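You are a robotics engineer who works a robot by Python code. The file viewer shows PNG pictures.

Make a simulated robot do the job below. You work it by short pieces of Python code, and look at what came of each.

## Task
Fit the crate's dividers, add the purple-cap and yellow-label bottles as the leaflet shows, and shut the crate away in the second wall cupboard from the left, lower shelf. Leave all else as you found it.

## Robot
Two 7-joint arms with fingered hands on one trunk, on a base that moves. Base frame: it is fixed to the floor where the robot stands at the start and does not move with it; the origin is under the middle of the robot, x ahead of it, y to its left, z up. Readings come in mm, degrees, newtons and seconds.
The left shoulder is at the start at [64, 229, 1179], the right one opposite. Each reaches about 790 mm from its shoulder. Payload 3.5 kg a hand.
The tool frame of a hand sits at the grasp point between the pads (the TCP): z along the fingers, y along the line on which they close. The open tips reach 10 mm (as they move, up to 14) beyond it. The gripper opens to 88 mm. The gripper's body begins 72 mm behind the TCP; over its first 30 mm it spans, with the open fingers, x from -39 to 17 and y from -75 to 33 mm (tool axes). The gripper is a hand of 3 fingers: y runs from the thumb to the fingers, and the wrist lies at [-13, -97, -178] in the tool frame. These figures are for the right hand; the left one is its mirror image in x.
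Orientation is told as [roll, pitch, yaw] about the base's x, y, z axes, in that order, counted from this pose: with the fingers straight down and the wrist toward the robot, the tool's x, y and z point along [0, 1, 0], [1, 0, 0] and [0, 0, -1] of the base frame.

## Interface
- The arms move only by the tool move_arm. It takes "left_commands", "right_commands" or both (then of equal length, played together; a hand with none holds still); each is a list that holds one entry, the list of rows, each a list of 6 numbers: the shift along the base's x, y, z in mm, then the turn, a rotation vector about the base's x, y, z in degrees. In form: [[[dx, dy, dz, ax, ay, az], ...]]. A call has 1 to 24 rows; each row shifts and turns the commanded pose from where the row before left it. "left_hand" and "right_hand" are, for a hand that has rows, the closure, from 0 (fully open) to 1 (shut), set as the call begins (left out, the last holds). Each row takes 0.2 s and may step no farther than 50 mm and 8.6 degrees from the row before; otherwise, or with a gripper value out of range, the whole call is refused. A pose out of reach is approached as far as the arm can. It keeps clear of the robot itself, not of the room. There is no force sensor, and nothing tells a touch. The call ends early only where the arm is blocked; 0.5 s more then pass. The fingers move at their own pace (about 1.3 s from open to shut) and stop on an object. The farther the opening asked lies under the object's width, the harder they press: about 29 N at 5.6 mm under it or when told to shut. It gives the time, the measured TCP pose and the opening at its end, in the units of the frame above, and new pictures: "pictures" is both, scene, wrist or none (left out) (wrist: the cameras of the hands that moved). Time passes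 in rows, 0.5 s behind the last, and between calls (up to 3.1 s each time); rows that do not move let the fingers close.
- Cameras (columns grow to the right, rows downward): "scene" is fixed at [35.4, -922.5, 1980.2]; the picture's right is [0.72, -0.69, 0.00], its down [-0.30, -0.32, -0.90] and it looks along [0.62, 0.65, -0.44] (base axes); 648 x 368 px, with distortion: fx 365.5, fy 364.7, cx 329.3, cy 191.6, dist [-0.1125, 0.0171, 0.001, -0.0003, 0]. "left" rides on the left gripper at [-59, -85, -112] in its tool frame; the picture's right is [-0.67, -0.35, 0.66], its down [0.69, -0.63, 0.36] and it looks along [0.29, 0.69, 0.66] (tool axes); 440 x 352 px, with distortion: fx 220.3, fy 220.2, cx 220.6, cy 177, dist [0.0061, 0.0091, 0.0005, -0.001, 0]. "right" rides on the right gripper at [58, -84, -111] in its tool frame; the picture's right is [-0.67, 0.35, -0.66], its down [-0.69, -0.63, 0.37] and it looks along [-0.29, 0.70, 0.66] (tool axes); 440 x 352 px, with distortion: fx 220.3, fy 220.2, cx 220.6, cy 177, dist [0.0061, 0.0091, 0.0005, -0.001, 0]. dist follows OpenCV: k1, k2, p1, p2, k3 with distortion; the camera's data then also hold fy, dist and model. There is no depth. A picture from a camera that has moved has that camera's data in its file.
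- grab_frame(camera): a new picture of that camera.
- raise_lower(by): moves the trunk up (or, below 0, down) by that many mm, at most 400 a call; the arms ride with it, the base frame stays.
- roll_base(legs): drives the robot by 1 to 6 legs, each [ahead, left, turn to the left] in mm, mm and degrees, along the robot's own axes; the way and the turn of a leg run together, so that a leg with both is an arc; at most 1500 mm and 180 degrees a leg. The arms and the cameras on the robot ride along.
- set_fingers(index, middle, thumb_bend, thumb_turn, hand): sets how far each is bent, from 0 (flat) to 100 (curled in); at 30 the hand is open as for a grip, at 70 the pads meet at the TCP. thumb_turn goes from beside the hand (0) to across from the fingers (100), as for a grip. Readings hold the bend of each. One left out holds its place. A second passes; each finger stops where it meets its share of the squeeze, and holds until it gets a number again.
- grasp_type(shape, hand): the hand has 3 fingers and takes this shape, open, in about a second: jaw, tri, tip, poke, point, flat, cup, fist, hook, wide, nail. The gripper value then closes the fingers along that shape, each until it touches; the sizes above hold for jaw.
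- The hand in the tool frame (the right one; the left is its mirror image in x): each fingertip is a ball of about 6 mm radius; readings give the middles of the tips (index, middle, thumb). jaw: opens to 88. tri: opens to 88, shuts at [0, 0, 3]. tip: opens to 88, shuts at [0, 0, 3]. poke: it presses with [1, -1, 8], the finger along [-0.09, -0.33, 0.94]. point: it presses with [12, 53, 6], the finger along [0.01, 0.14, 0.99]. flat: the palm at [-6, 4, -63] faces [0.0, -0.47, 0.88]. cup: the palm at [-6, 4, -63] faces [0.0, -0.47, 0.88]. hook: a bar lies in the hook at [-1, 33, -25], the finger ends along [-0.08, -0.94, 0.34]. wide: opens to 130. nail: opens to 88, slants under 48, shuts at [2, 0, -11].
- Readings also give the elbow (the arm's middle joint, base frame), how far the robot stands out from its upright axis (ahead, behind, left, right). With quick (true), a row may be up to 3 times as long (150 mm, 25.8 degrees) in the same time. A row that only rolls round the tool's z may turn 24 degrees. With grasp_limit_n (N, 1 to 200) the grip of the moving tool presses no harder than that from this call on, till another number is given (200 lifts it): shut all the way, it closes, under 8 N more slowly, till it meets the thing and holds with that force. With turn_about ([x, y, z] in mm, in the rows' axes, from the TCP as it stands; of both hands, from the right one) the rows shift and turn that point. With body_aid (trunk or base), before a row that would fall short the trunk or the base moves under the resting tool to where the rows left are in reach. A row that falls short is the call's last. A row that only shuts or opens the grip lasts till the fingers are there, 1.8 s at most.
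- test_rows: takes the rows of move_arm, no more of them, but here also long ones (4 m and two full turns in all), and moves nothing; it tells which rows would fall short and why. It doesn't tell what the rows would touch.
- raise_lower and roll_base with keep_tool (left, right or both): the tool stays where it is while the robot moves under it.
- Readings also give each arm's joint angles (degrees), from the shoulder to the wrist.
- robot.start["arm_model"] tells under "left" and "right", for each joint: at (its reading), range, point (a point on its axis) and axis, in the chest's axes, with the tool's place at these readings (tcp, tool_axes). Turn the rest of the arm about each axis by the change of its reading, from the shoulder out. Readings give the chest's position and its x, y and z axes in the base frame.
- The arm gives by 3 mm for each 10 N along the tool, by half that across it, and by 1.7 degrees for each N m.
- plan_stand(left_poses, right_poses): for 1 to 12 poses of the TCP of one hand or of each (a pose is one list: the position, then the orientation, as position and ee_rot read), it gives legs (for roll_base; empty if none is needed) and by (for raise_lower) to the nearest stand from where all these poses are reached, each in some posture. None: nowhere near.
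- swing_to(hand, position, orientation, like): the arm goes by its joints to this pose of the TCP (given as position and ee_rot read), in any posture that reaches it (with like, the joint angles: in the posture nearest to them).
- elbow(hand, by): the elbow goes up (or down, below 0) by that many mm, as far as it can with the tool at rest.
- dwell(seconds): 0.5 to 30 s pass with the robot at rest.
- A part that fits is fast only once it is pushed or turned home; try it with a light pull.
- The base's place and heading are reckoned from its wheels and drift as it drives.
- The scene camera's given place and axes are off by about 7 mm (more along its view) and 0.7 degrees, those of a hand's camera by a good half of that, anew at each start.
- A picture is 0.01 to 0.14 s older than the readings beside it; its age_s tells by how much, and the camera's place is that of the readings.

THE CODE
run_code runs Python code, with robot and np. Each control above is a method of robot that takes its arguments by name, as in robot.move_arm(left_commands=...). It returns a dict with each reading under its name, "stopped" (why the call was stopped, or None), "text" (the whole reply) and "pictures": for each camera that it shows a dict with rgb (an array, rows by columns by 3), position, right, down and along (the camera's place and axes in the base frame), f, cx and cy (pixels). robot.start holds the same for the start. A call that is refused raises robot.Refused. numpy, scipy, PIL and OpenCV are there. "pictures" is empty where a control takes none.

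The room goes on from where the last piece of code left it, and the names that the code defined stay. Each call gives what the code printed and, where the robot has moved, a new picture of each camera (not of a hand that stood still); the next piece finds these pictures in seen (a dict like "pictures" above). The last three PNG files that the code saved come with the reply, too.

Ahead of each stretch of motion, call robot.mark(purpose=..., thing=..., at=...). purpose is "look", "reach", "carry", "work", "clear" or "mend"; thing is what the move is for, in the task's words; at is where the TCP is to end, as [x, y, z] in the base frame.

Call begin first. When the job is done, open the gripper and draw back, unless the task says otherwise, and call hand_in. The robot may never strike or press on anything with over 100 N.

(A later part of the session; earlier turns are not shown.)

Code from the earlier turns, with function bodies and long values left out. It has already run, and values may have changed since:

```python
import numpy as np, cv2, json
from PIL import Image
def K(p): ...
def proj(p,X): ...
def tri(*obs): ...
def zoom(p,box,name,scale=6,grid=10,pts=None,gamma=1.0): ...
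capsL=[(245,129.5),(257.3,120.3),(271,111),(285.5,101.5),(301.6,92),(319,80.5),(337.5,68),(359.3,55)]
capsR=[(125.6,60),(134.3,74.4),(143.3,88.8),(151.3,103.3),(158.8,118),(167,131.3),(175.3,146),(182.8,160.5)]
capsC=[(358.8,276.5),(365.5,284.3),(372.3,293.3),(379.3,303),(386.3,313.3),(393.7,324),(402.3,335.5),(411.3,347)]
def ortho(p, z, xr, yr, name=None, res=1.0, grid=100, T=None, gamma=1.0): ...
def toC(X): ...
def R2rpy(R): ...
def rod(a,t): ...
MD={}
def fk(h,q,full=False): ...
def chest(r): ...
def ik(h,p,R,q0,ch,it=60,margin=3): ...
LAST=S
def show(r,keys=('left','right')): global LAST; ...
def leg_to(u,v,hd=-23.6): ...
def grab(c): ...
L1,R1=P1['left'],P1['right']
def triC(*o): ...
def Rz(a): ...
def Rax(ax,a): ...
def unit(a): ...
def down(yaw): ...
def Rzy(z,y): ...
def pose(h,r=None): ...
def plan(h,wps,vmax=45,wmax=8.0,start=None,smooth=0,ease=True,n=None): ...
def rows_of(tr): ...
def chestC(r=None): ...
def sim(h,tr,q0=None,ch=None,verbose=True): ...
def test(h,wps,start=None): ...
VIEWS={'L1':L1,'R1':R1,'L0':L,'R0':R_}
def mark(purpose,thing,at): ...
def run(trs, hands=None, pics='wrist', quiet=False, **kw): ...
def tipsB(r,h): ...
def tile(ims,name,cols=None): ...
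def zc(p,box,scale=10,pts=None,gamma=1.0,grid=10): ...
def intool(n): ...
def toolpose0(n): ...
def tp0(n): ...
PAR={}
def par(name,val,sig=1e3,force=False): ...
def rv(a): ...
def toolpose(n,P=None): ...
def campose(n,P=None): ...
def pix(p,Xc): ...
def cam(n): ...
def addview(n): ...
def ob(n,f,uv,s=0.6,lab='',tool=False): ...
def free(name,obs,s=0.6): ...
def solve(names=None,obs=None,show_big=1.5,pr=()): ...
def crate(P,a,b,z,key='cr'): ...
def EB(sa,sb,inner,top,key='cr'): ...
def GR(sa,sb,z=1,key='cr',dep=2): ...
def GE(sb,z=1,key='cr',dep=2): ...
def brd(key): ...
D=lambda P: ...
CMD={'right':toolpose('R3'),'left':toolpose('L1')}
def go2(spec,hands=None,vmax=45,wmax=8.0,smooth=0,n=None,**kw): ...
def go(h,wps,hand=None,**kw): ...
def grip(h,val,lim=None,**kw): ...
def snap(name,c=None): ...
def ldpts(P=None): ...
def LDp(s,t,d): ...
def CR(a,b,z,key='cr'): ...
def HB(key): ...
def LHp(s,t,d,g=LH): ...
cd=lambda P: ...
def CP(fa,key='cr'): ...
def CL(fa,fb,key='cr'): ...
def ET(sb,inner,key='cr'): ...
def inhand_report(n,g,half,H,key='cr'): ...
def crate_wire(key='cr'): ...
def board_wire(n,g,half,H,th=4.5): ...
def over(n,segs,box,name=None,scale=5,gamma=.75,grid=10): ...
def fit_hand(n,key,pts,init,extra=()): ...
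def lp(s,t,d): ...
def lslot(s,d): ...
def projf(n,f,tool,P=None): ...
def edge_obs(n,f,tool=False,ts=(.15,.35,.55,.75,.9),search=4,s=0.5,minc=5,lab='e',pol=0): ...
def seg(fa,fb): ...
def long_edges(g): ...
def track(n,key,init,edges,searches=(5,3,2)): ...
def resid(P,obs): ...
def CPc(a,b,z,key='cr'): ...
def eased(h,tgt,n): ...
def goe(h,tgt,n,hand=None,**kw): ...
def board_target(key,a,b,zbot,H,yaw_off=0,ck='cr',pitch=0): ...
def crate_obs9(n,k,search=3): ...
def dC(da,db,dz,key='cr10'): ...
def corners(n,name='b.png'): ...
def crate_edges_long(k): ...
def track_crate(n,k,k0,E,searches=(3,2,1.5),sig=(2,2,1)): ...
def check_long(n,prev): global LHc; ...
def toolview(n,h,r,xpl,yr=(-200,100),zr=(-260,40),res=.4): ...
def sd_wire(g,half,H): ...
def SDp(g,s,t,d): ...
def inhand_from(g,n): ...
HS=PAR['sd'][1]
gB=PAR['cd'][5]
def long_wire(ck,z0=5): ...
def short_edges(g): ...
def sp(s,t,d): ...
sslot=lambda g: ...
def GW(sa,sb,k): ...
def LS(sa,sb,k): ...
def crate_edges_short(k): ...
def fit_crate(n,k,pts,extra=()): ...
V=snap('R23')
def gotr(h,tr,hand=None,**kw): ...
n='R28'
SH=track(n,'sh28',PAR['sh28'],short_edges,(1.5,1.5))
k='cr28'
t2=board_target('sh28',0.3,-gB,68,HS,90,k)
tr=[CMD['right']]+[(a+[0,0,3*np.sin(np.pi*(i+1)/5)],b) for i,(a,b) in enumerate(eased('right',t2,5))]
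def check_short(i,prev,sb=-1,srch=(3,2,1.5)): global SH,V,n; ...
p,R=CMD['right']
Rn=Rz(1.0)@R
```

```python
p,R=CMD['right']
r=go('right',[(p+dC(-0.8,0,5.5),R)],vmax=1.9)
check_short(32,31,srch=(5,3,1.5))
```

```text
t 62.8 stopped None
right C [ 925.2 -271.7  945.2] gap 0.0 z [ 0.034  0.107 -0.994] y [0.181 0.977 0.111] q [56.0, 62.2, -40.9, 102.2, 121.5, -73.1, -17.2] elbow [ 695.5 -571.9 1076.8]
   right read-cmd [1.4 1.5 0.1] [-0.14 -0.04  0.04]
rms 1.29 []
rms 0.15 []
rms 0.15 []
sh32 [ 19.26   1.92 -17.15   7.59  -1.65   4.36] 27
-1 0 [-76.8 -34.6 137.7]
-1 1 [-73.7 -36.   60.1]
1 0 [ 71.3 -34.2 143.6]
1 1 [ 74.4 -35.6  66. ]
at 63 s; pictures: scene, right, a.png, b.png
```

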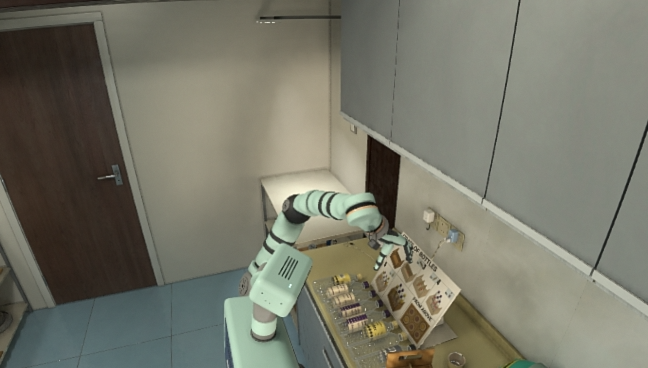

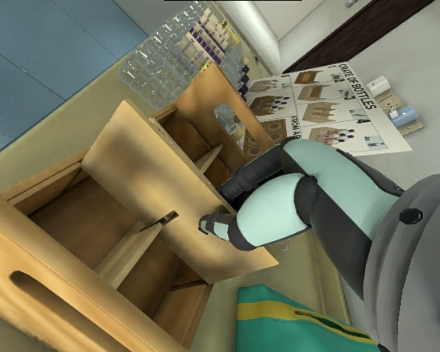

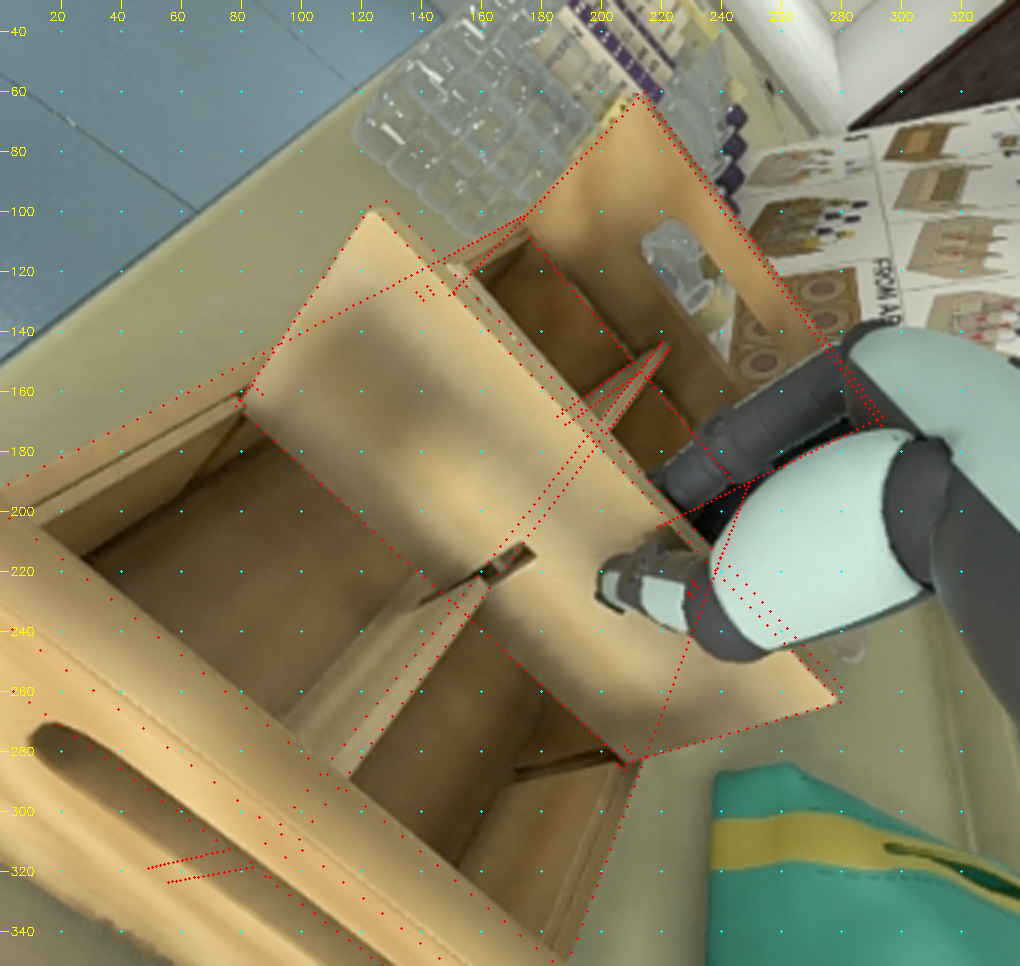

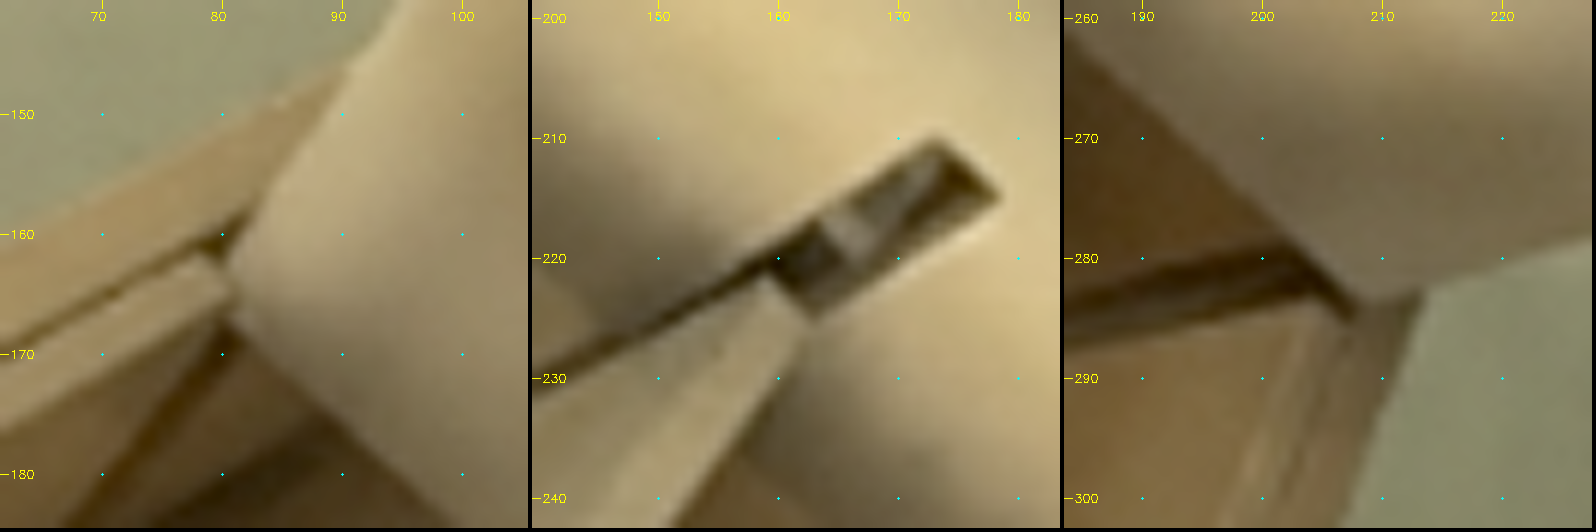

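```python
p,R=CMD['right']
r=go('right',[(p+dC(-1.7,-0.3,0.6),R),(p+dC(-1.7,-0.3,0.3),R),(p+dC(-1.2,-0.5,-6),R)],vmax=2.0)
check_short(33,32,srch=(5,3,1.5))
```

```text
t 64.0 stopped None
right C [ 922.6 -274.4  940.3] gap 0.0 z [ 0.032  0.107 -0.994] y [0.181 0.977 0.111] q [55.2, 62.1, -40.8, 102.3, 121.0, -72.6, -17.8] elbow [ 689.9 -574.5 1074.7]
   right read-cmd [ 0.1 -1.   1.2] [-0.12  0.06  0.06]
rms 1.71 []
rms 0.71 []
rms 0.19 []
sh33 [ 18.94   1.73 -17.47   6.96  -1.58   4.64] 26
-1 0 [-77.7 -36.7 133.6]
-1 1 [-74.9 -37.3  55.9]
1 0 [ 70.4 -37.2 138.9]
1 1 [ 73.2 -37.8  61.3]
at 64 s; pictures: scene, right, a.png, b.png
```

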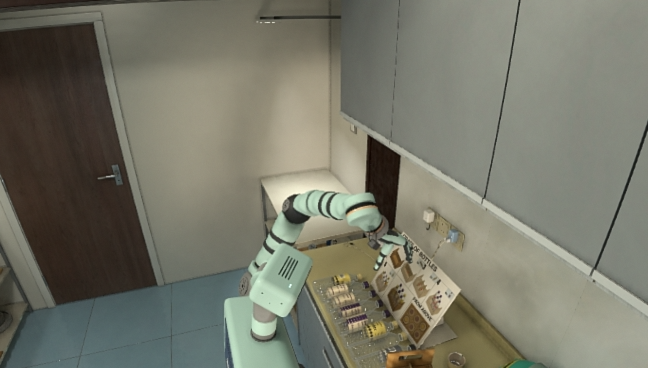

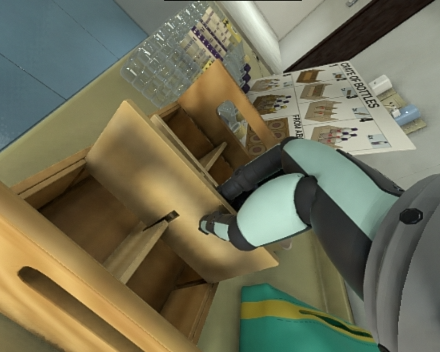

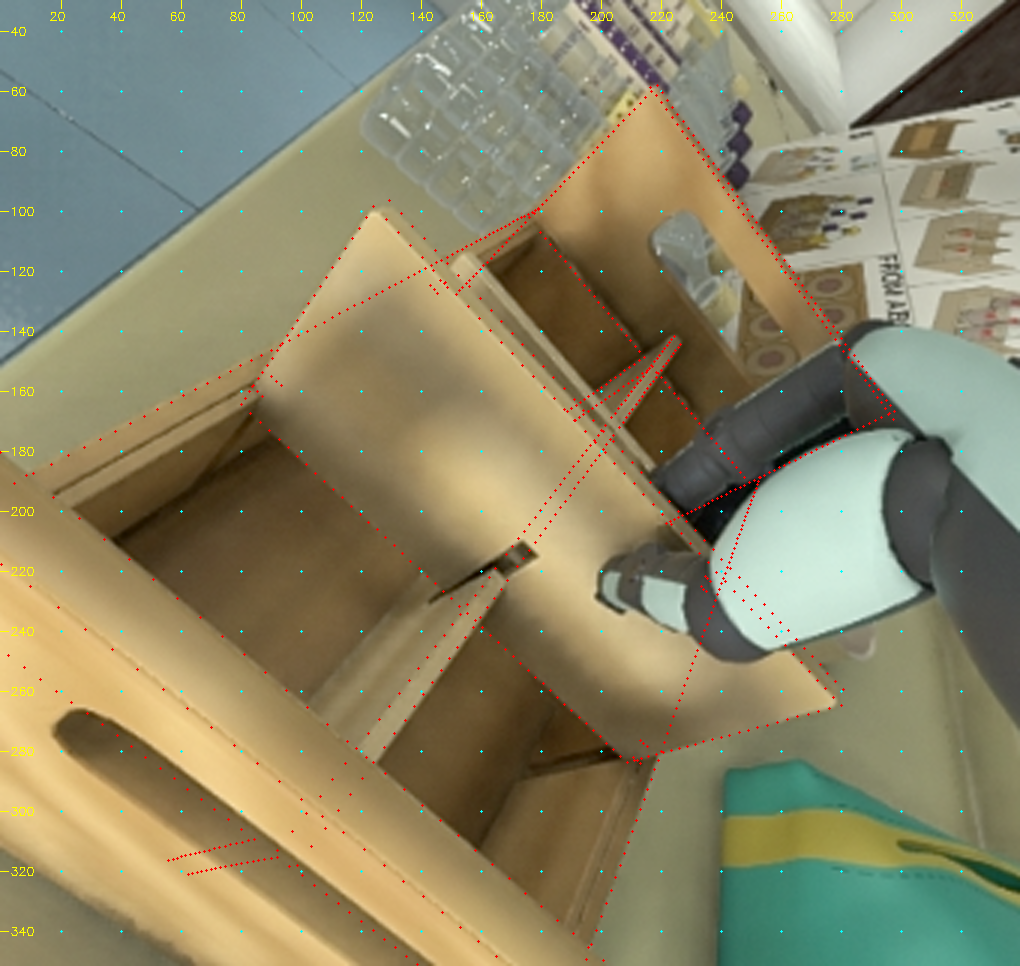

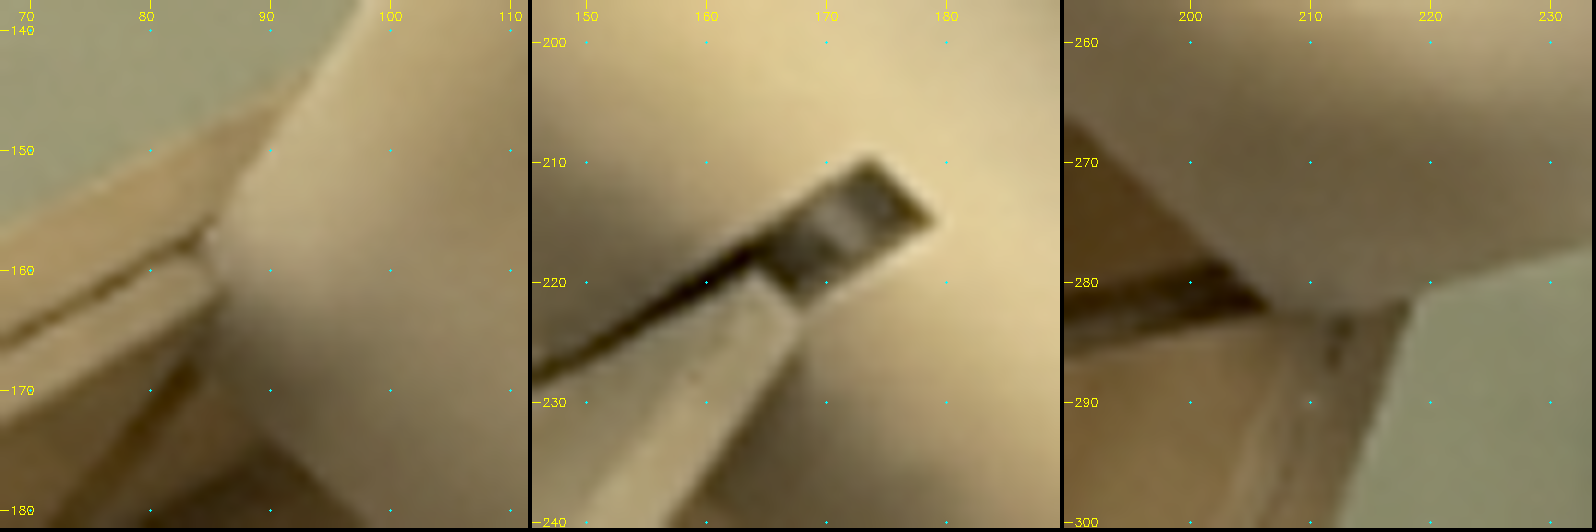

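```python
CMD['right']=toolpose('R33'); k='cr28'
t1=board_target('sh33',-0.1,-37.2,51,HS,90,k); t2=board_target('sh33',-0.1,-37.2,4.0,HS,90,k)
tr=plan('right',[t1],vmax=3,wmax=.8,start=CMD['right'])+plan('right',[t2],vmax=7,start=t1)[1:]
r=gotr('right',tr)
V=snap('R34'); zoom(V,(0,0,440,352),'a.png',3,20,gamma=.75)
```

```text
t 66.3 stopped None
right C [ 925.8 -273.3  886.7] gap 0.0 z [ 0.01   0.129 -0.992] y [0.182 0.975 0.129] q [50.3, 57.7, -41.6, 97.1, 118.9, -70.3, -24.5] elbow [ 686.3 -563.8 1044.6]
  read-cmd [0.8 1.7 1.7] [ 0.29 -0.56 -0.14]
at 66 s; pictures: scene, right, a.png
```

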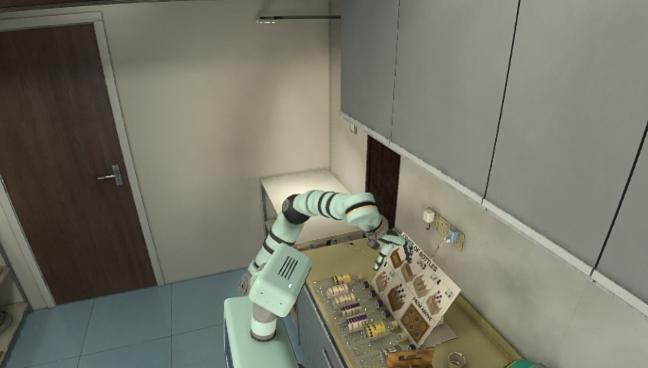

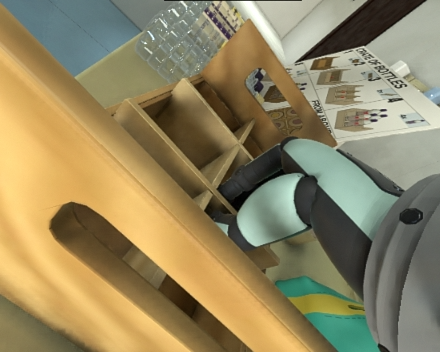

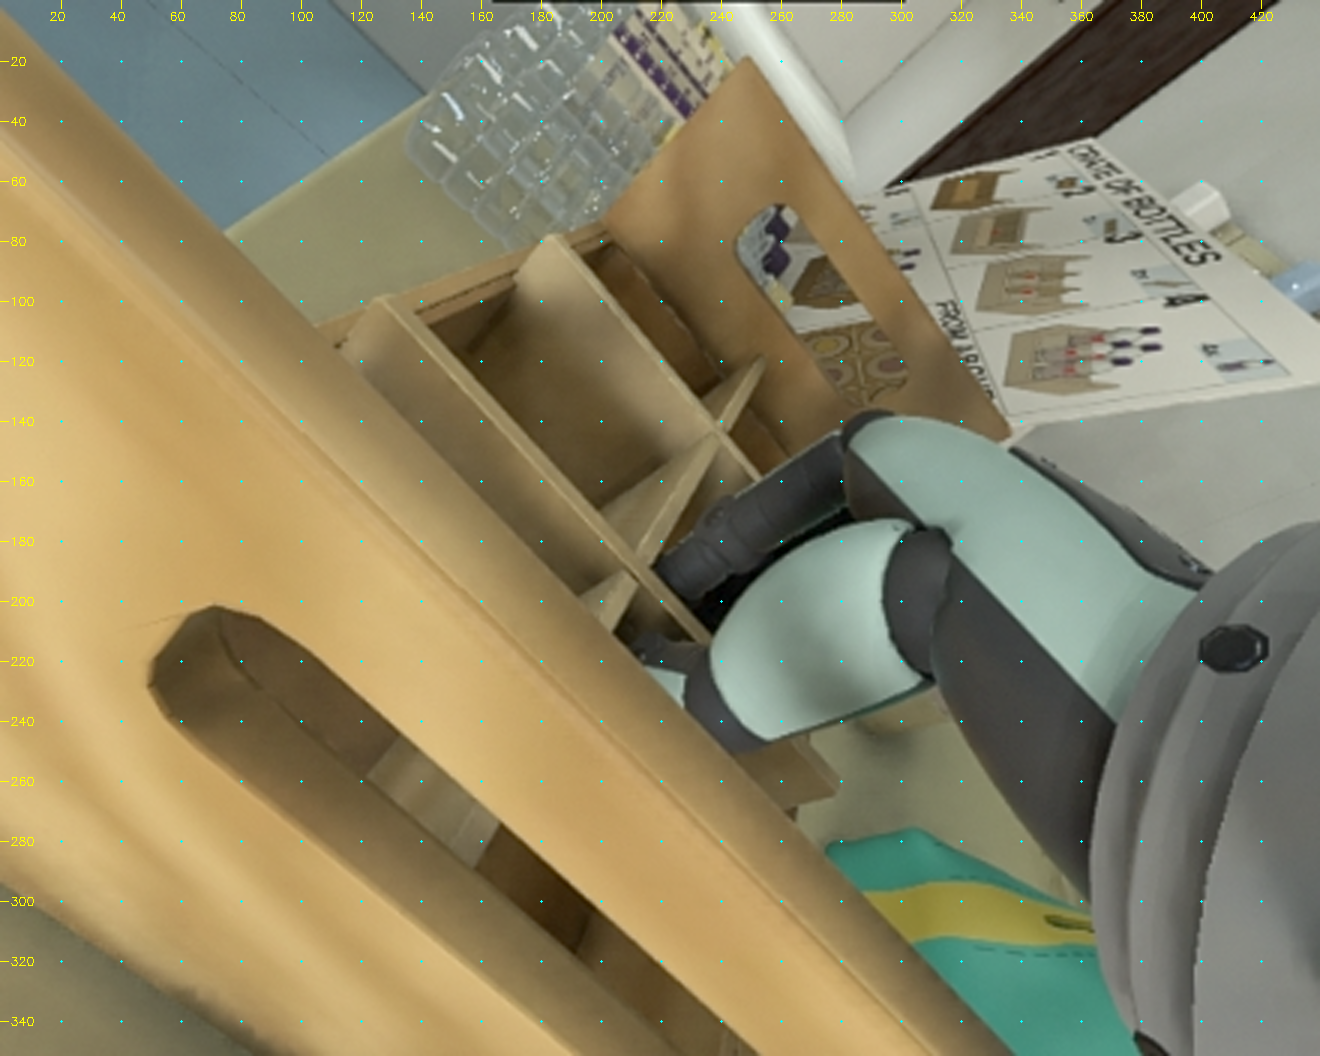

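```python
zc0=PAR['zc'][0]
a=ortho(cam('L1'),zc0+32,(760.,1080),(-100.,470),None,0.4,50)
b=ortho(cam('L0'),zc0+32,(760.,1080),(-100.,470),None,0.4,50)
Image.fromarray(np.vstack([a,b])).save('a.png')
zoom(VIEWS['R19'],(190,40,240,160),'b.png',9)
zoom(L1,(180,220,375,352),'c.png',7)
```

```text
at 66 s; pictures: a.png, b.png, c.png
```

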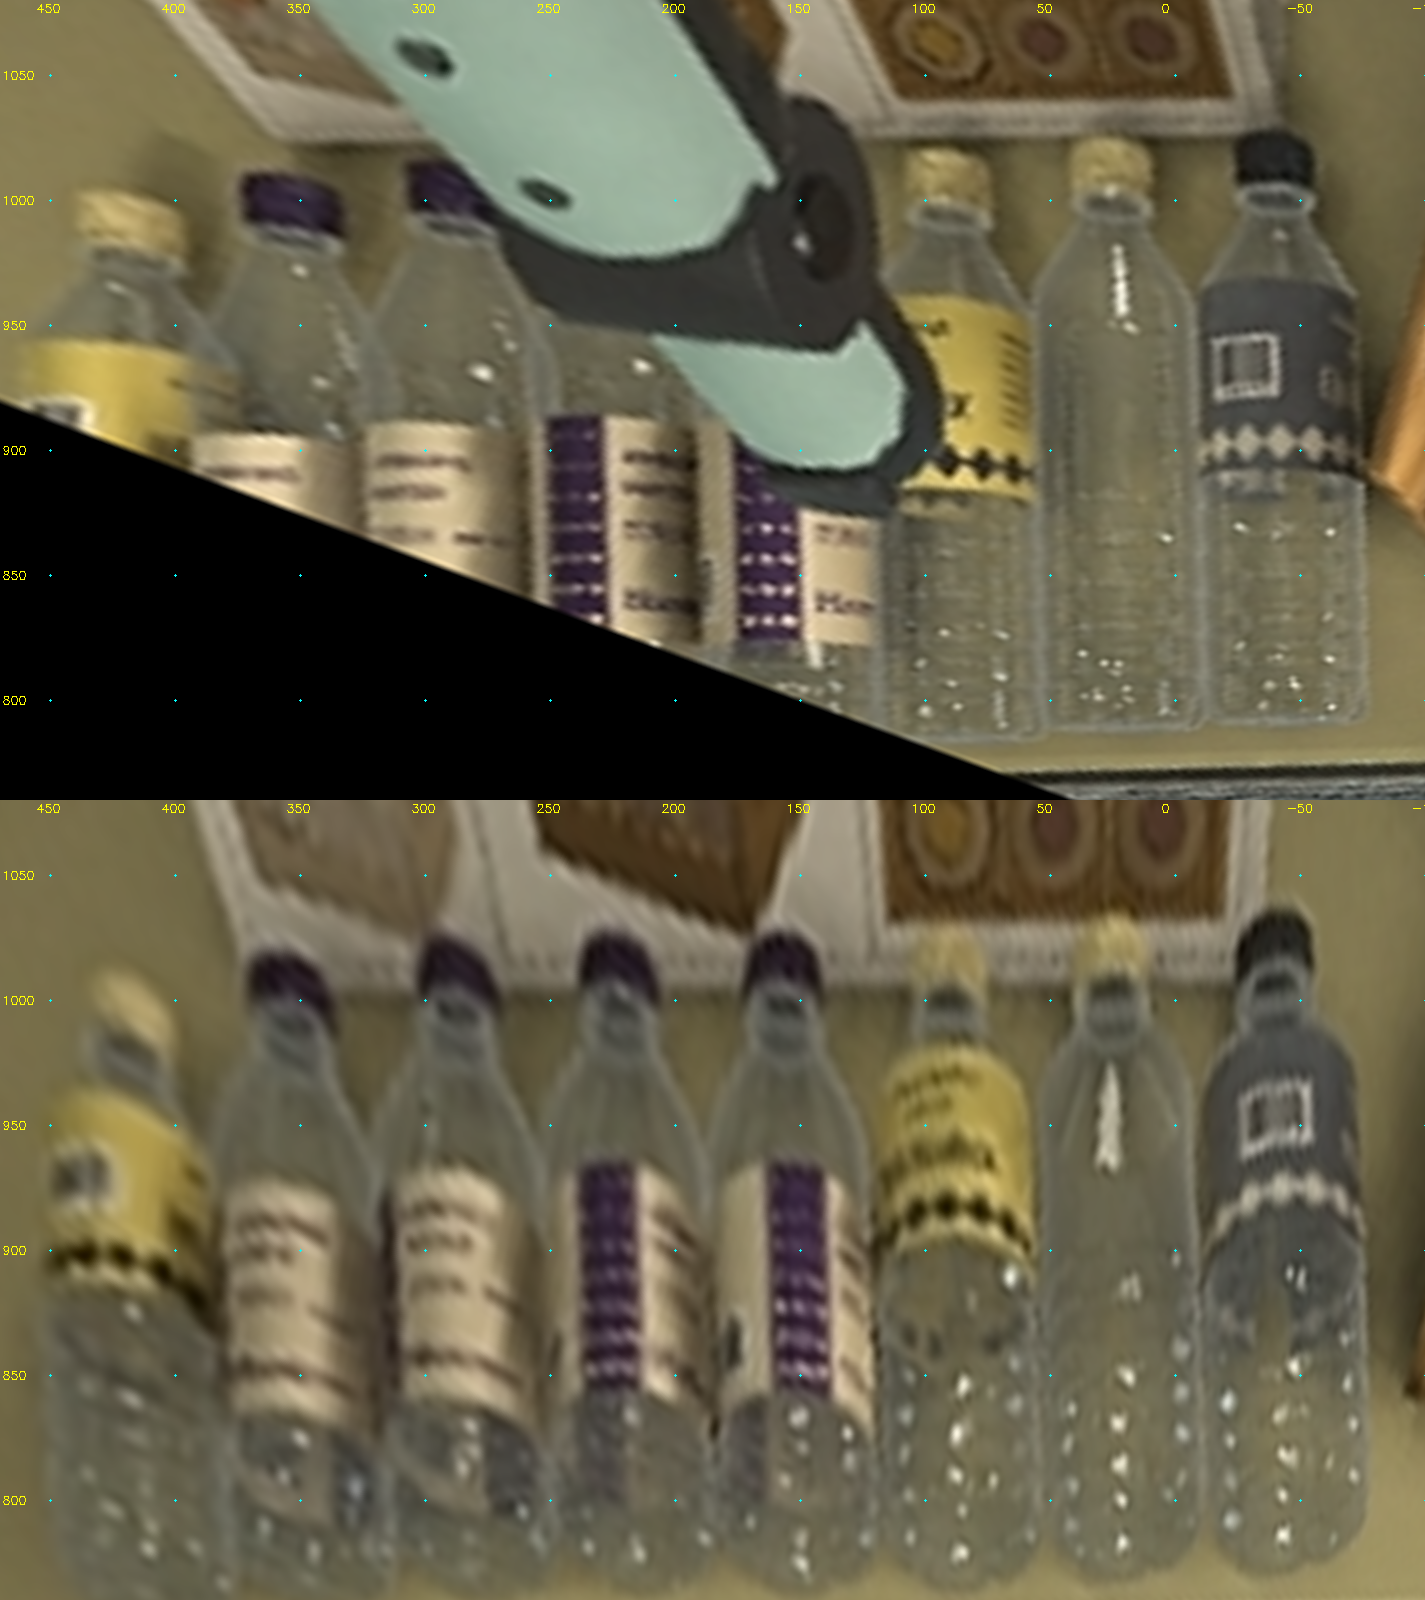

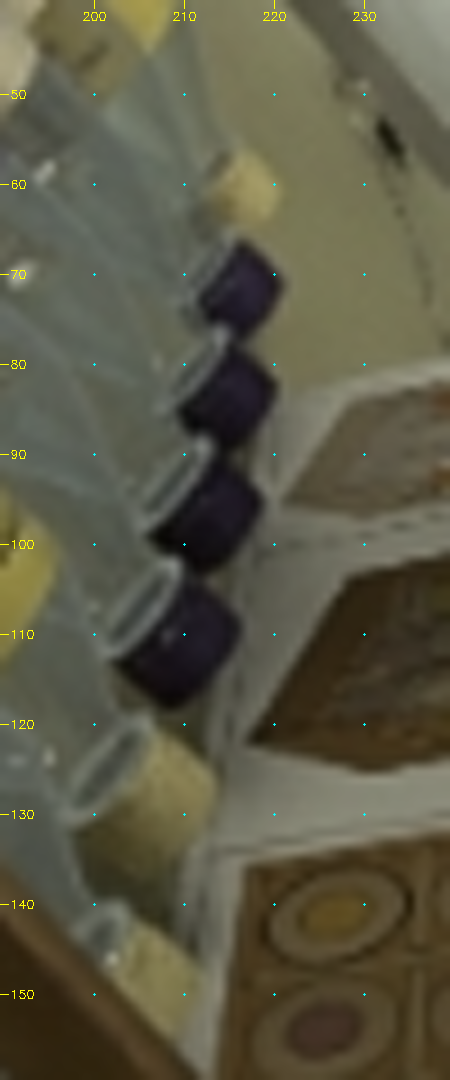

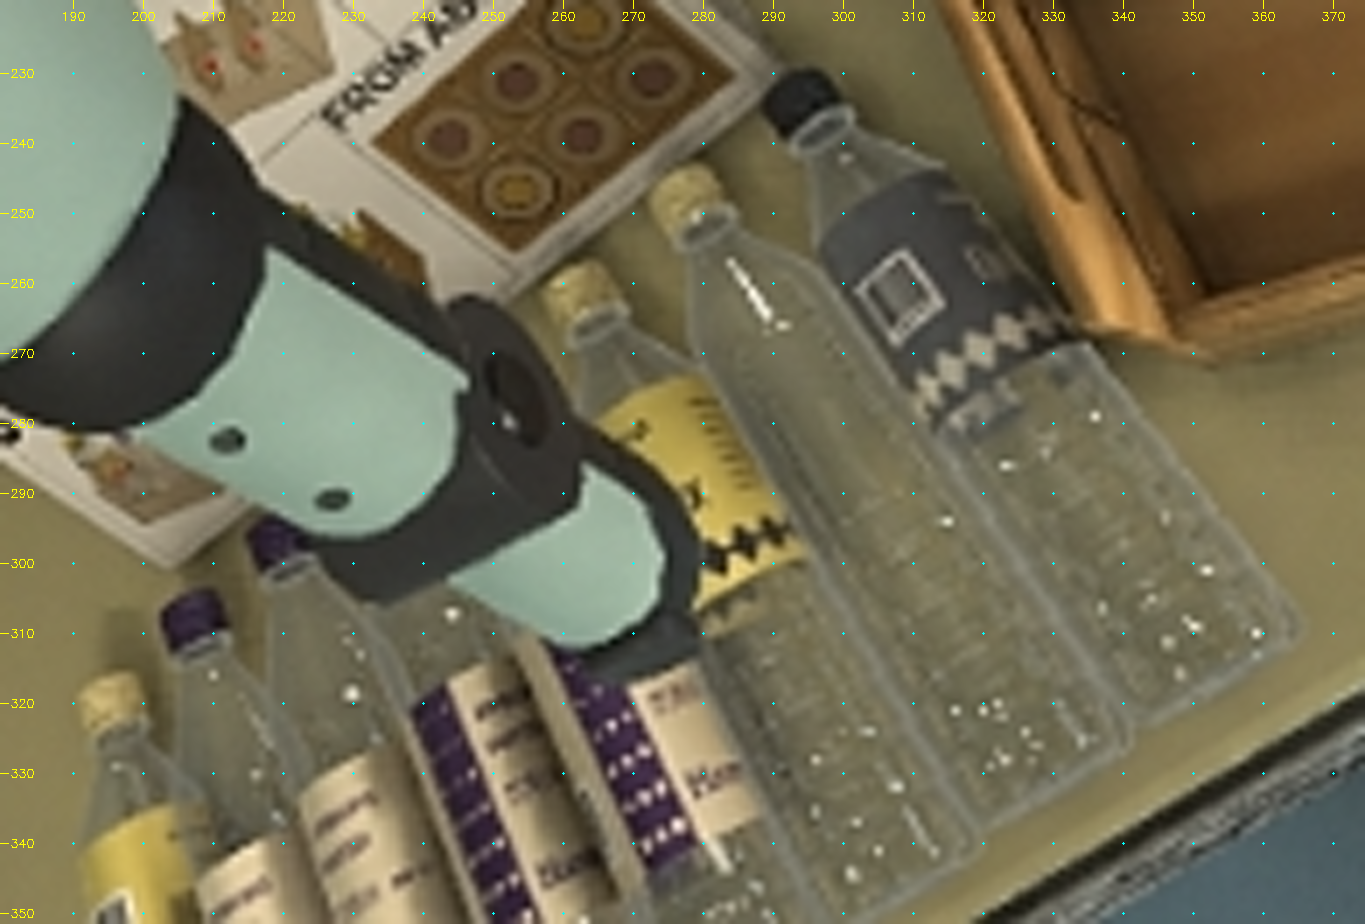

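```python
capsL1=[(195.5,320),(207,308),(219.3,297.3),None,None,(262,262),(277.5,248.3),(294,234.3)]
capsR19=[(216.7,60.3),(216,71.8),(214.7,83.7),(212.5,96.7),(209,110.5),(206.3,129),None,None]
CAP=[]
for i in range(8):
    o=[(cam('L0'),capsL[i]),(cam('R0'),capsR[i]),(cam('C'),capsC[i])]
    if capsL1[i]: o.append((cam('L1'),capsL1[i]))
    if capsR19[i]: o.append((cam('R19'),capsR19[i]))
    X,e=tri(*o); CAP.append(X); print(i,X,e)
for k in ['lTL','lTR','faTL','faTR','faBL','faBR','foot']: print(k,PAR['p_'+k].round(1))
print(LAST['chest position'],toC(LAST['chest position']))
```

```text
0 [988.1 412.8 857.6] [2.0, 1.9, 2.8, 0.2, 0.6]
1 [996.3 349.9 856.6] [2.4, 0.4, 2.3, 0.7, 1.2]
2 [1000.4  284.1  857.5] [2.6, 1.8, 2.9, 2.4, 2.6]
3 [1003.9  218.8  856.4] [3.6, 1.4, 3.0, 2.4]
4 [1003.6  153.5  856.2] [3.4, 1.4, 1.9, 2.5]
5 [1006.9   89.8  856.4] [3.6, 3.4, 3.6, 1.4, 4.1]
6 [1008.6   23.7  860.6] [3.5, 1.4, 4.3, 0.1]
7 [1011.   -40.9  859.9] [1.1, 0.6, 1.3, 0.8]
lTL [1183.8  385.7 1085.2]
lTR [1190.8  -34.  1084.7]
faTL [1091.7  115.9  920.9]
faTR [1092.3  -20.4  921.4]
faBL [1046.6  116.9  839.3]
faBR [1046.   -20.4  842.4]
foot [1232.6  -33.7  821. ]
[354.0, -286.9, 1148.4] [ 439.3 -121.2 1148.4]
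at 66 s; pictures: none, as the robot has not moved
```

```python
ck='cr28'
CELL={'FR':(-37,-73),'BM':(37,0),'BL':(37,73),'FM':(-37,0),'FL':(-37,73),'BR':(37,-73)}
def pickR(h,al=8,roll=0,yaw=1.5):
    # fingers down, closing along v; top leans to the leaflet by al
    R=down(90 if h=='left' else -90)
    return Rz(yaw)@Rax([0,1,0],al)@Rax([1,0,0],roll)@R
def upR(Rp,psi,yaw=1.5):
    # stand the bottle up (its axis +u -> +z), then turn to heading psi
    return Rz(psi)@Rax([0,1,0],-90)@Rz(-yaw)@Rp
def cellp(c,z,k=None): return crate(PAR,*CELL[c],z-zc0,k or ck)
ch=chestC()
for al in (0,8):
  for i,c in [(4,'FR'),(3,'BM'),(2,'BL'),(1,'FM'),(0,'FL')]:
    Rp=pickR('left',al); Ru=upR(Rp,-40); cp=CAP[i]
    w=[(cp+[-20,0,120],Rp),(cp,Rp),(cp+[-20,0,120],Rp),(cellp(c,1200)+[-40,0,0],Ru),(cellp(c,1049),Ru)]
    print(al,i,c)
    for kk in (2,5): sim('left',plan('left',w[:kk],start=CMD['left']),q0=LAST['left_joint angles'])
Rp=pickR('left',8); Ru=upR(Rp,-40)
for i,c in [(4,'FR'),(1,'FM'),(0,'FL')]:
    cp=CAP[i]; test('left',[(cp+[-20,0,120],Rp),(cp,Rp),(cp+[-20,0,120],Rp),(cellp(c,1200)+[-40,0,0],Ru),(cellp(c,1049),Ru)])
```

```text
0 4 FR
left q [  98.   39. -111.   68. -128.  103.  -72.] err 0.0 worst 0.1 elbow [ 785.  196. 1174.] wrist [ 993.   56. 1034.]
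left q [ 147.  -15. -120.   97. -161.  109.   30.] err 0.1 worst 0.3 elbow [ 653. -117. 1287.] wrist [ 663. -257. 1036.]
0 3 BM
left q [  96.   47. -111.   69. -129.   99.  -75.] err 0.0 worst 0.1 elbow [ 771.  235. 1176.] wrist [ 994.  121. 1034.]
left q [ 144.  -11. -135.   96. -161.   93.   44.] err 0.0 worst 0.3 elbow [ 679.  -94. 1290.] wrist [ 754. -206. 1036.]
0 2 BL
left q [  94.   54. -112.   69. -129.   94.  -79.] err 0.0 worst 0.1 elbow [ 754.  269. 1178.] wrist [ 990.  187. 1035.]
left q [ 147.   -9. -144.  105. -161.   88.   57.] err 7.9 worst 7.9 elbow [ 675.  -87. 1306.] wrist [ 769. -144. 1041.]
0 1 FM
left q [  91.   59. -112.   65. -127.   88.  -84.] err 0.0 worst 0.1 elbow [ 738.  294. 1174.] wrist [ 986.  253. 1034.]
left q [ 151.  -12. -128.  110. -161.  104.   46.] err 0.2 worst 0.2 elbow [ 651. -106. 1310.] wrist [ 682. -187. 1036.]
0 0 FL
left q [  89.   63. -112.   60. -124.   82.  -89.] err 0.1 worst 0.1 elbow [ 724.  312. 1170.] wrist [ 978.  315. 1035.]
left q [ 156.  -15. -141.  120. -161.   95.   66.] err 0.0 worst 5.1 elbow [ 631. -116. 1315.] wrist [ 701. -116. 1036.]
8 4 FR
left q [  97.   34. -113.   57. -122.  108.  -85.] err 0.1 worst 0.1 elbow [ 791.  174. 1165.] wrist [1018.   57. 1034.]
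left q [ 144.   -9. -115.   99. -161.  108.   21.] err 0.2 worst 0.2 elbow [ 673.  -95. 1298.] wrist [ 663. -257. 1061.]
8 3 BM
left q [  96.   42. -114.   59. -123.  104.  -88.] err 0.1 worst 0.1 elbow [ 780.  212. 1168.] wrist [1019.  122. 1034.]
left q [ 142.   -3. -129.   98. -161.   90.   33.] err 0.0 worst 0.3 elbow [ 696.  -66. 1306.] wrist [ 754. -206. 1061.]
8 2 BL
left q [  94.   48. -114.   58. -124.   99.  -92.] err 0.1 worst 0.1 elbow [ 767.  246. 1168.] wrist [1015.  187. 1035.]
left q [ 148.   -5. -143.  107. -161.   80.   53.] err 0.0 worst 0.1 elbow [ 677.  -72. 1325.] wrist [ 773. -135. 1061.]
8 1 FM
left q [  91.   53. -114.   54. -123.   94.  -97.] err 0.1 worst 0.1 elbow [ 754.  270. 1163.] wrist [1011.  253. 1035.]
left q [ 148.   -4. -124.  112. -161.  102.   36.] err 0.0 worst 0.2 elbow [ 670.  -77. 1327.] wrist [ 682. -187. 1061.]
8 0 FL
left q [  88.   56. -113.   47. -120.   89. -103.] err 0.1 worst 0.1 elbow [ 743.  288. 1155.] wrist [1003.  316. 1036.]
left q [ 155.   -6. -138.  122. -161.   91.   57.] err 0.0 worst 0.1 elbow [ 645.  -88. 1342.] wrist [ 701. -116. 1061.]
left hand would fall short: row 5 (row 5: the arm would meet the robot's body; short by 155.0 mm and 0.0 degrees; another posture of the arm reaches the last pose; with body_aid the robot looks for a place from which the rows are in reach)
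left fingertips at the last pose, as now bent (base frame): [[716.0, -597.0, 1054.0], [716.0, -596.0, 1040.0], [626.0, -640.0, 1049.0]]
left hand would fall short: row 5 (row 5: the arm would meet the robot's body; short by 84.0 mm and 0.0 degrees; another posture of the arm reaches the last pose; with body_aid the robot looks for a place from which the rows are in reach)
left fingertips at the last pose, as now bent (base frame): [[761.0, -540.0, 1054.0], [762.0, -539.0, 1040.0], [672.0, -583.0, 1049.0]]
left hand would fall short: row 5 (row 5: the arm would meet the robot's body; short by 57.0 mm and 0.0 degrees; another posture of the arm reaches the last pose; with body_aid the robot looks for a place from which the rows are in reach)
left fingertips at the last pose, as now bent (base frame): [[807.0, -483.0, 1054.0], [807.0, -482.0, 1040.0], [718.0, -526.0, 1049.0]]
at 66 s; pictures: scene
```

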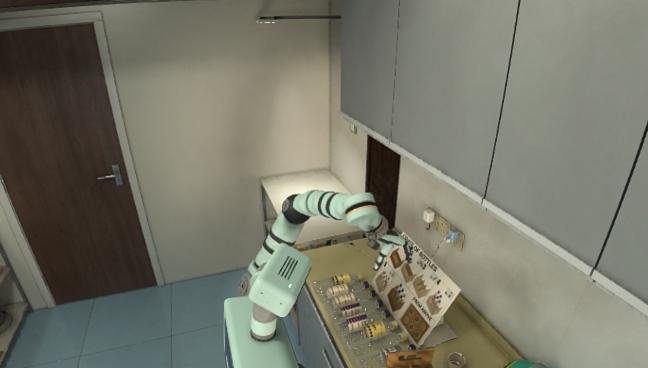

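```python
rng=np.random.default_rng(0)
def sols(h,p,R,ch,N=60):
    out=[]; rg=MD[h]['rng']
    for _ in range(N):
        q0=rng.uniform(rg[:,0],rg[:,1]); q0[0]=rng.uniform(0,130); q0[1]=rng.uniform(0,100); q0[2]=rng.uniform(-130,30); q0[3]=rng.uniform(40,120)
        q,e,pts=ik(h,p,R,q0,ch,it=50)
        if e<1: out.append((q,pts))
    return out
def lst(h,p,R,ch,N=50):
    s=sols(h,p,R,ch,N); s.sort(key=lambda a:(a[0][5]>0,a[0][2])); last=None
    for q,pts in s:
        if last is None or np.abs(q-last).max()>18: print('  ',q.round(0),'elb',pts[3].round(0)); last=q
Rp=pickR('left',8)
print('pick'); lst('left',CAP[2],Rp,ch)
for psi in (-45,-75,-100):
    print('place',psi); lst('left',cellp('FM',1049),upR(Rp,psi),ch)
```

```text
pick
   [  97.   47. -120.   58.  120.  -95.  147.] elb [ 770.  238. 1178.]
   [  82.   50.  -86.   59.  105. -116.  154.] elb [ 754.  267. 1125.]
   [  62.   40.  -38.   58.   81. -142.  156.] elb [ 736.  254. 1038.]
   [  58.   11.   22.   57.    6. -133.  117.] elb [737. 144. 978.]
   [  61.    5.   35.   58.  -13. -124.  107.] elb [742. 116. 983.]
   [  69.   -3.   58.   58.  -43. -108.   93.] elb [ 753.   74. 1007.]
   [ 105.   40. -144.   58.  -91.   81.  -87.] elb [ 782.  200. 1203.]
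   [  99.   45. -128.   58. -109.   91.  -89.] elb [ 774.  227. 1187.]
   [  82.   50.  -87.   58. -151.  115. -102.] elb [ 754.  267. 1127.]
   [  65.   43.  -46.   58.  161.  138. -129.] elb [ 738.  262. 1053.]
   [  59.   35.  -24.   58.  131.  147. -146.] elb [ 733.  237. 1015.]
   [  58.   11.   22.   58.   88.  133. -161.] elb [737. 143. 978.]
place -45
   [ 125.   11. -112.  116.   71. -124.  -90.] elb [ 759.   13. 1271.]
   [ 106.   16.  -99.  116.   63. -137. -103.] elb [ 791.   64. 1191.]
   [  88.   17.  -85.  117.   47. -139. -123.] elb [ 790.   96. 1102.]
   [  71.   13.  -73.  116.   26. -130. -148.] elb [ 760.  104. 1015.]
   [  59.    8.  -65.  116.   10. -120. -168.] elb [722.  97. 959.]
   [  44.   -1.  -55.  115.   -9. -104.  169.] elb [659.  70. 904.]
   [ 25. -16. -47. 115. -29. -81. 142.] elb [564.  13. 875.]
   [ 158.  -11. -131.  115. -156.   87.   53.] elb [ 623. -108. 1335.]
   [102.  17. -96. 116. 135. 138. -31.] elb [ 793.   73. 1173.]
   [ 77.  15. -77. 116. 114. 134. -58.] elb [ 774.  104. 1045.]
   [ 57.   7. -63. 116. 108. 119. -70.] elb [716.  95. 952.]
   [ 38.  -5. -53. 115. 105.  97. -78.] elb [633.  56. 891.]
   [ 20. -20. -45. 114. 106.  74. -86.] elb [540.  -5. 876.]
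place -75
   [ 148.    2. -144.  121.   27.  -91.  -67.] elb [ 688.  -45. 1341.]
   [ 134.   18. -132.  122.   21.  -90.  -90.] elb [ 744.   41. 1322.]
   [ 110.   33. -109.  123.   13.  -84. -125.] elb [ 787.  148. 1229.]
   [  80.   36.  -81.  123.   10.  -76. -161.] elb [ 776.  203. 1094.]
   [ 58.  28. -60. 123.  10. -70. 169.] elb [730. 197. 984.]
   [ 41.  14. -45. 122.  12. -66. 140.] elb [667. 151. 907.]
   [ 33.   3. -37. 121.  15. -65. 122.] elb [621. 105. 877.]
   [ 18. -20. -26. 121.  20. -65.  88.] elb [540.   2. 873.]
   [ 102.   36. -102.  123.  145.   82.   -2.] elb [ 790.  170. 1195.]
   [ 74.  35. -75. 123. 148.  75. -30.] elb [ 767.  206. 1065.]
   [ 31.   1. -35. 121. 160.  65. -97.] elb [612.  95. 873.]
place -100
   [ 134.   20. -144.  112.  -24.  -75.  -75.] elb [ 748.   61. 1324.]
   [ 107.   42. -111.  114.  -33.  -43. -118.] elb [ 778.  197. 1227.]
   [  94.   45.  -96.  114.  -27.  -33. -139.] elb [ 775.  227. 1174.]
   [  82.   45.  -82.  114.  -14.  -27. -165.] elb [ 766.  242. 1120.]
   [ 73.  43. -71. 114.   4. -24. 169.] elb [ 755.  246. 1077.]
   [ 64.  39. -61. 113.  23. -26. 143.] elb [ 740.  241. 1033.]
   [ 54.  31. -48. 113.  43. -33. 116.] elb [716. 222. 979.]
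   [ 38.  10. -27. 112.  61. -56.  87.] elb [655. 138. 897.]
   [ 29. -20.  -7. 111.  64. -83.  69.] elb [590.   4. 888.]
   [ 123.   33. -130.  113.  117.   60.   54.] elb [ 769.  133. 1290.]
   [ 93.  45. -95. 114. 137.  33.  22.] elb [ 775.  228. 1169.]
   [ 78.  44. -77. 114. 161.  25. -10.] elb [ 761.  245. 1101.]
   [  59.   36.  -55.  113. -161.   28.  -65.] elb [ 731.  235. 1009.]
   [  51.   29.  -45.  113. -151.   36.  -88.] elb [708. 213. 964.]
   [  44.   19.  -35.  112. -147.   45. -107.] elb [681. 179. 924.]
   [  34.    0.  -20.  112. -152.   65. -135.] elb [631.  95. 883.]
at 66 s; pictures: none, as the robot has not moved
```

```python
def chest_at(u,v,dz=0):
    cp,cR=chestC(); b=toC(LAST['robot x, y, heading'][:2]+[0]); return cp+[u-b[0],v-b[1],dz],cR
ch=chest_at(465,90,-40)
for i in (4,0):
  for roll in (0,):
    print('pick',i,roll); lst('left',CAP[i],pickR('left',5,roll),ch,40)
Rp=pickR('left',5)
for c,psi in (('FR',-75),('BL',-75),('FR',-100)):
    print('place',c,psi); lst('left',cellp(c,1049),upR(Rp,psi),ch,40)
```

```text
pick 4 0
   [ 101.   13.  -98.   52.  140. -132. -166.] elb [ 830.  266. 1119.]
   [ 119.    1. -144.   51.  -72.  100.  -75.] elb [ 803.  198. 1177.]
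   [ 115.    6. -130.   51.  -91.  108.  -74.] elb [ 815.  222. 1167.]
   [ 108.   10. -114.   52. -113.  119.  -76.] elb [ 825.  247. 1146.]
   [ 101.   13.  -97.   52. -140.  134.  -84.] elb [ 831.  267. 1116.]
pick 0 0
   [ 114.   47. -132.   86.  126.  -92.  167.] elb [ 802.  429. 1218.]
   [  78.   55.  -74.   86.  121. -144. -169.] elb [ 779.  501. 1087.]
   [  52.   -4.   21.   85.   10. -157.  127.] elb [742. 285. 900.]
   [  55.  -11.   31.   85.  -14. -139.  109.] elb [743. 250. 912.]
   [  62.  -18.   45.   86.  -35. -123.   95.] elb [745. 213. 934.]
   [ 120.   41. -144.   85.  -95.   81.  -66.] elb [ 806.  396. 1238.]
   [ 110.   50. -125.   86. -116.   98.  -70.] elb [ 800.  446. 1204.]
   [  97.   55. -104.   86. -137.  116.  -79.] elb [ 792.  480. 1159.]
   [  86.   56.  -87.   87. -156.  131.  -90.] elb [ 785.  496. 1119.]
   [ 51.  -3.  19.  85.  53. 161. 169.] elb [742. 292. 899.]
   [  64.  -20.   49.   86.   59.  120. -169.] elb [746. 205. 941.]
place FR -75
   [ 132.  -17. -103.   69.   42.  -72. -126.] elb [ 723.   98. 1197.]
   [ 114.  -15.  -88.   69.   29.  -77. -143.] elb [ 758.  123. 1135.]
   [  90.  -20.  -69.   69.    8.  -76. -169.] elb [ 753.  135. 1038.]
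   [108. -16. -84.  69. 160.  78. -13.] elb [ 762.  128. 1114.]
   [ 90. -20. -69.  69. 146.  76. -31.] elb [ 754.  135. 1040.]
place BL -75
   [ 153.  -16. -142.   85.   31.  -57.  -76.] elb [ 680.   94. 1263.]
   [ 129.    4. -116.   86.   25.  -66. -114.] elb [ 783.  189. 1233.]
   [  98.   10.  -83.   86.   14.  -67. -155.] elb [ 827.  254. 1104.]
   [ 74.   1. -58.  86.   5. -62. 169.] elb [792. 248. 983.]
   [ 57. -14. -39.  85.  -2. -55. 138.] elb [726. 204. 919.]
   [107.  10. -93.  86. 161.  67.   1.] elb [ 824.  242. 1149.]
   [ 87.   7. -71.  86. 154.  65. -26.] elb [ 819.  259. 1047.]
   [ 68.  -4. -51.  85. 150.  60. -53.] elb [773. 236. 956.]
place FR -100
   [ 136.  -11. -118.   71.    2.  -46.  -98.] elb [ 732.  116. 1223.]
   [ 120.   -6. -101.   72.    0.  -42. -128.] elb [ 778.  154. 1176.]
   [ 101.   -5.  -81.   72.    2.  -38. -163.] elb [ 797.  179. 1097.]
   [ 87.  -9. -67.  71.   6. -37. 169.] elb [ 785.  182. 1034.]
   [ 75. -16. -54.  71.  11. -36. 142.] elb [755. 171. 984.]
   [ 128.   -8. -109.   71.  157.   44.   44.] elb [ 759.  137. 1202.]
   [110.  -5. -91.  72. 160.  40.  14.] elb [ 793.  170. 1138.]
at 66 s; pictures: none, as the robot has not moved
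```

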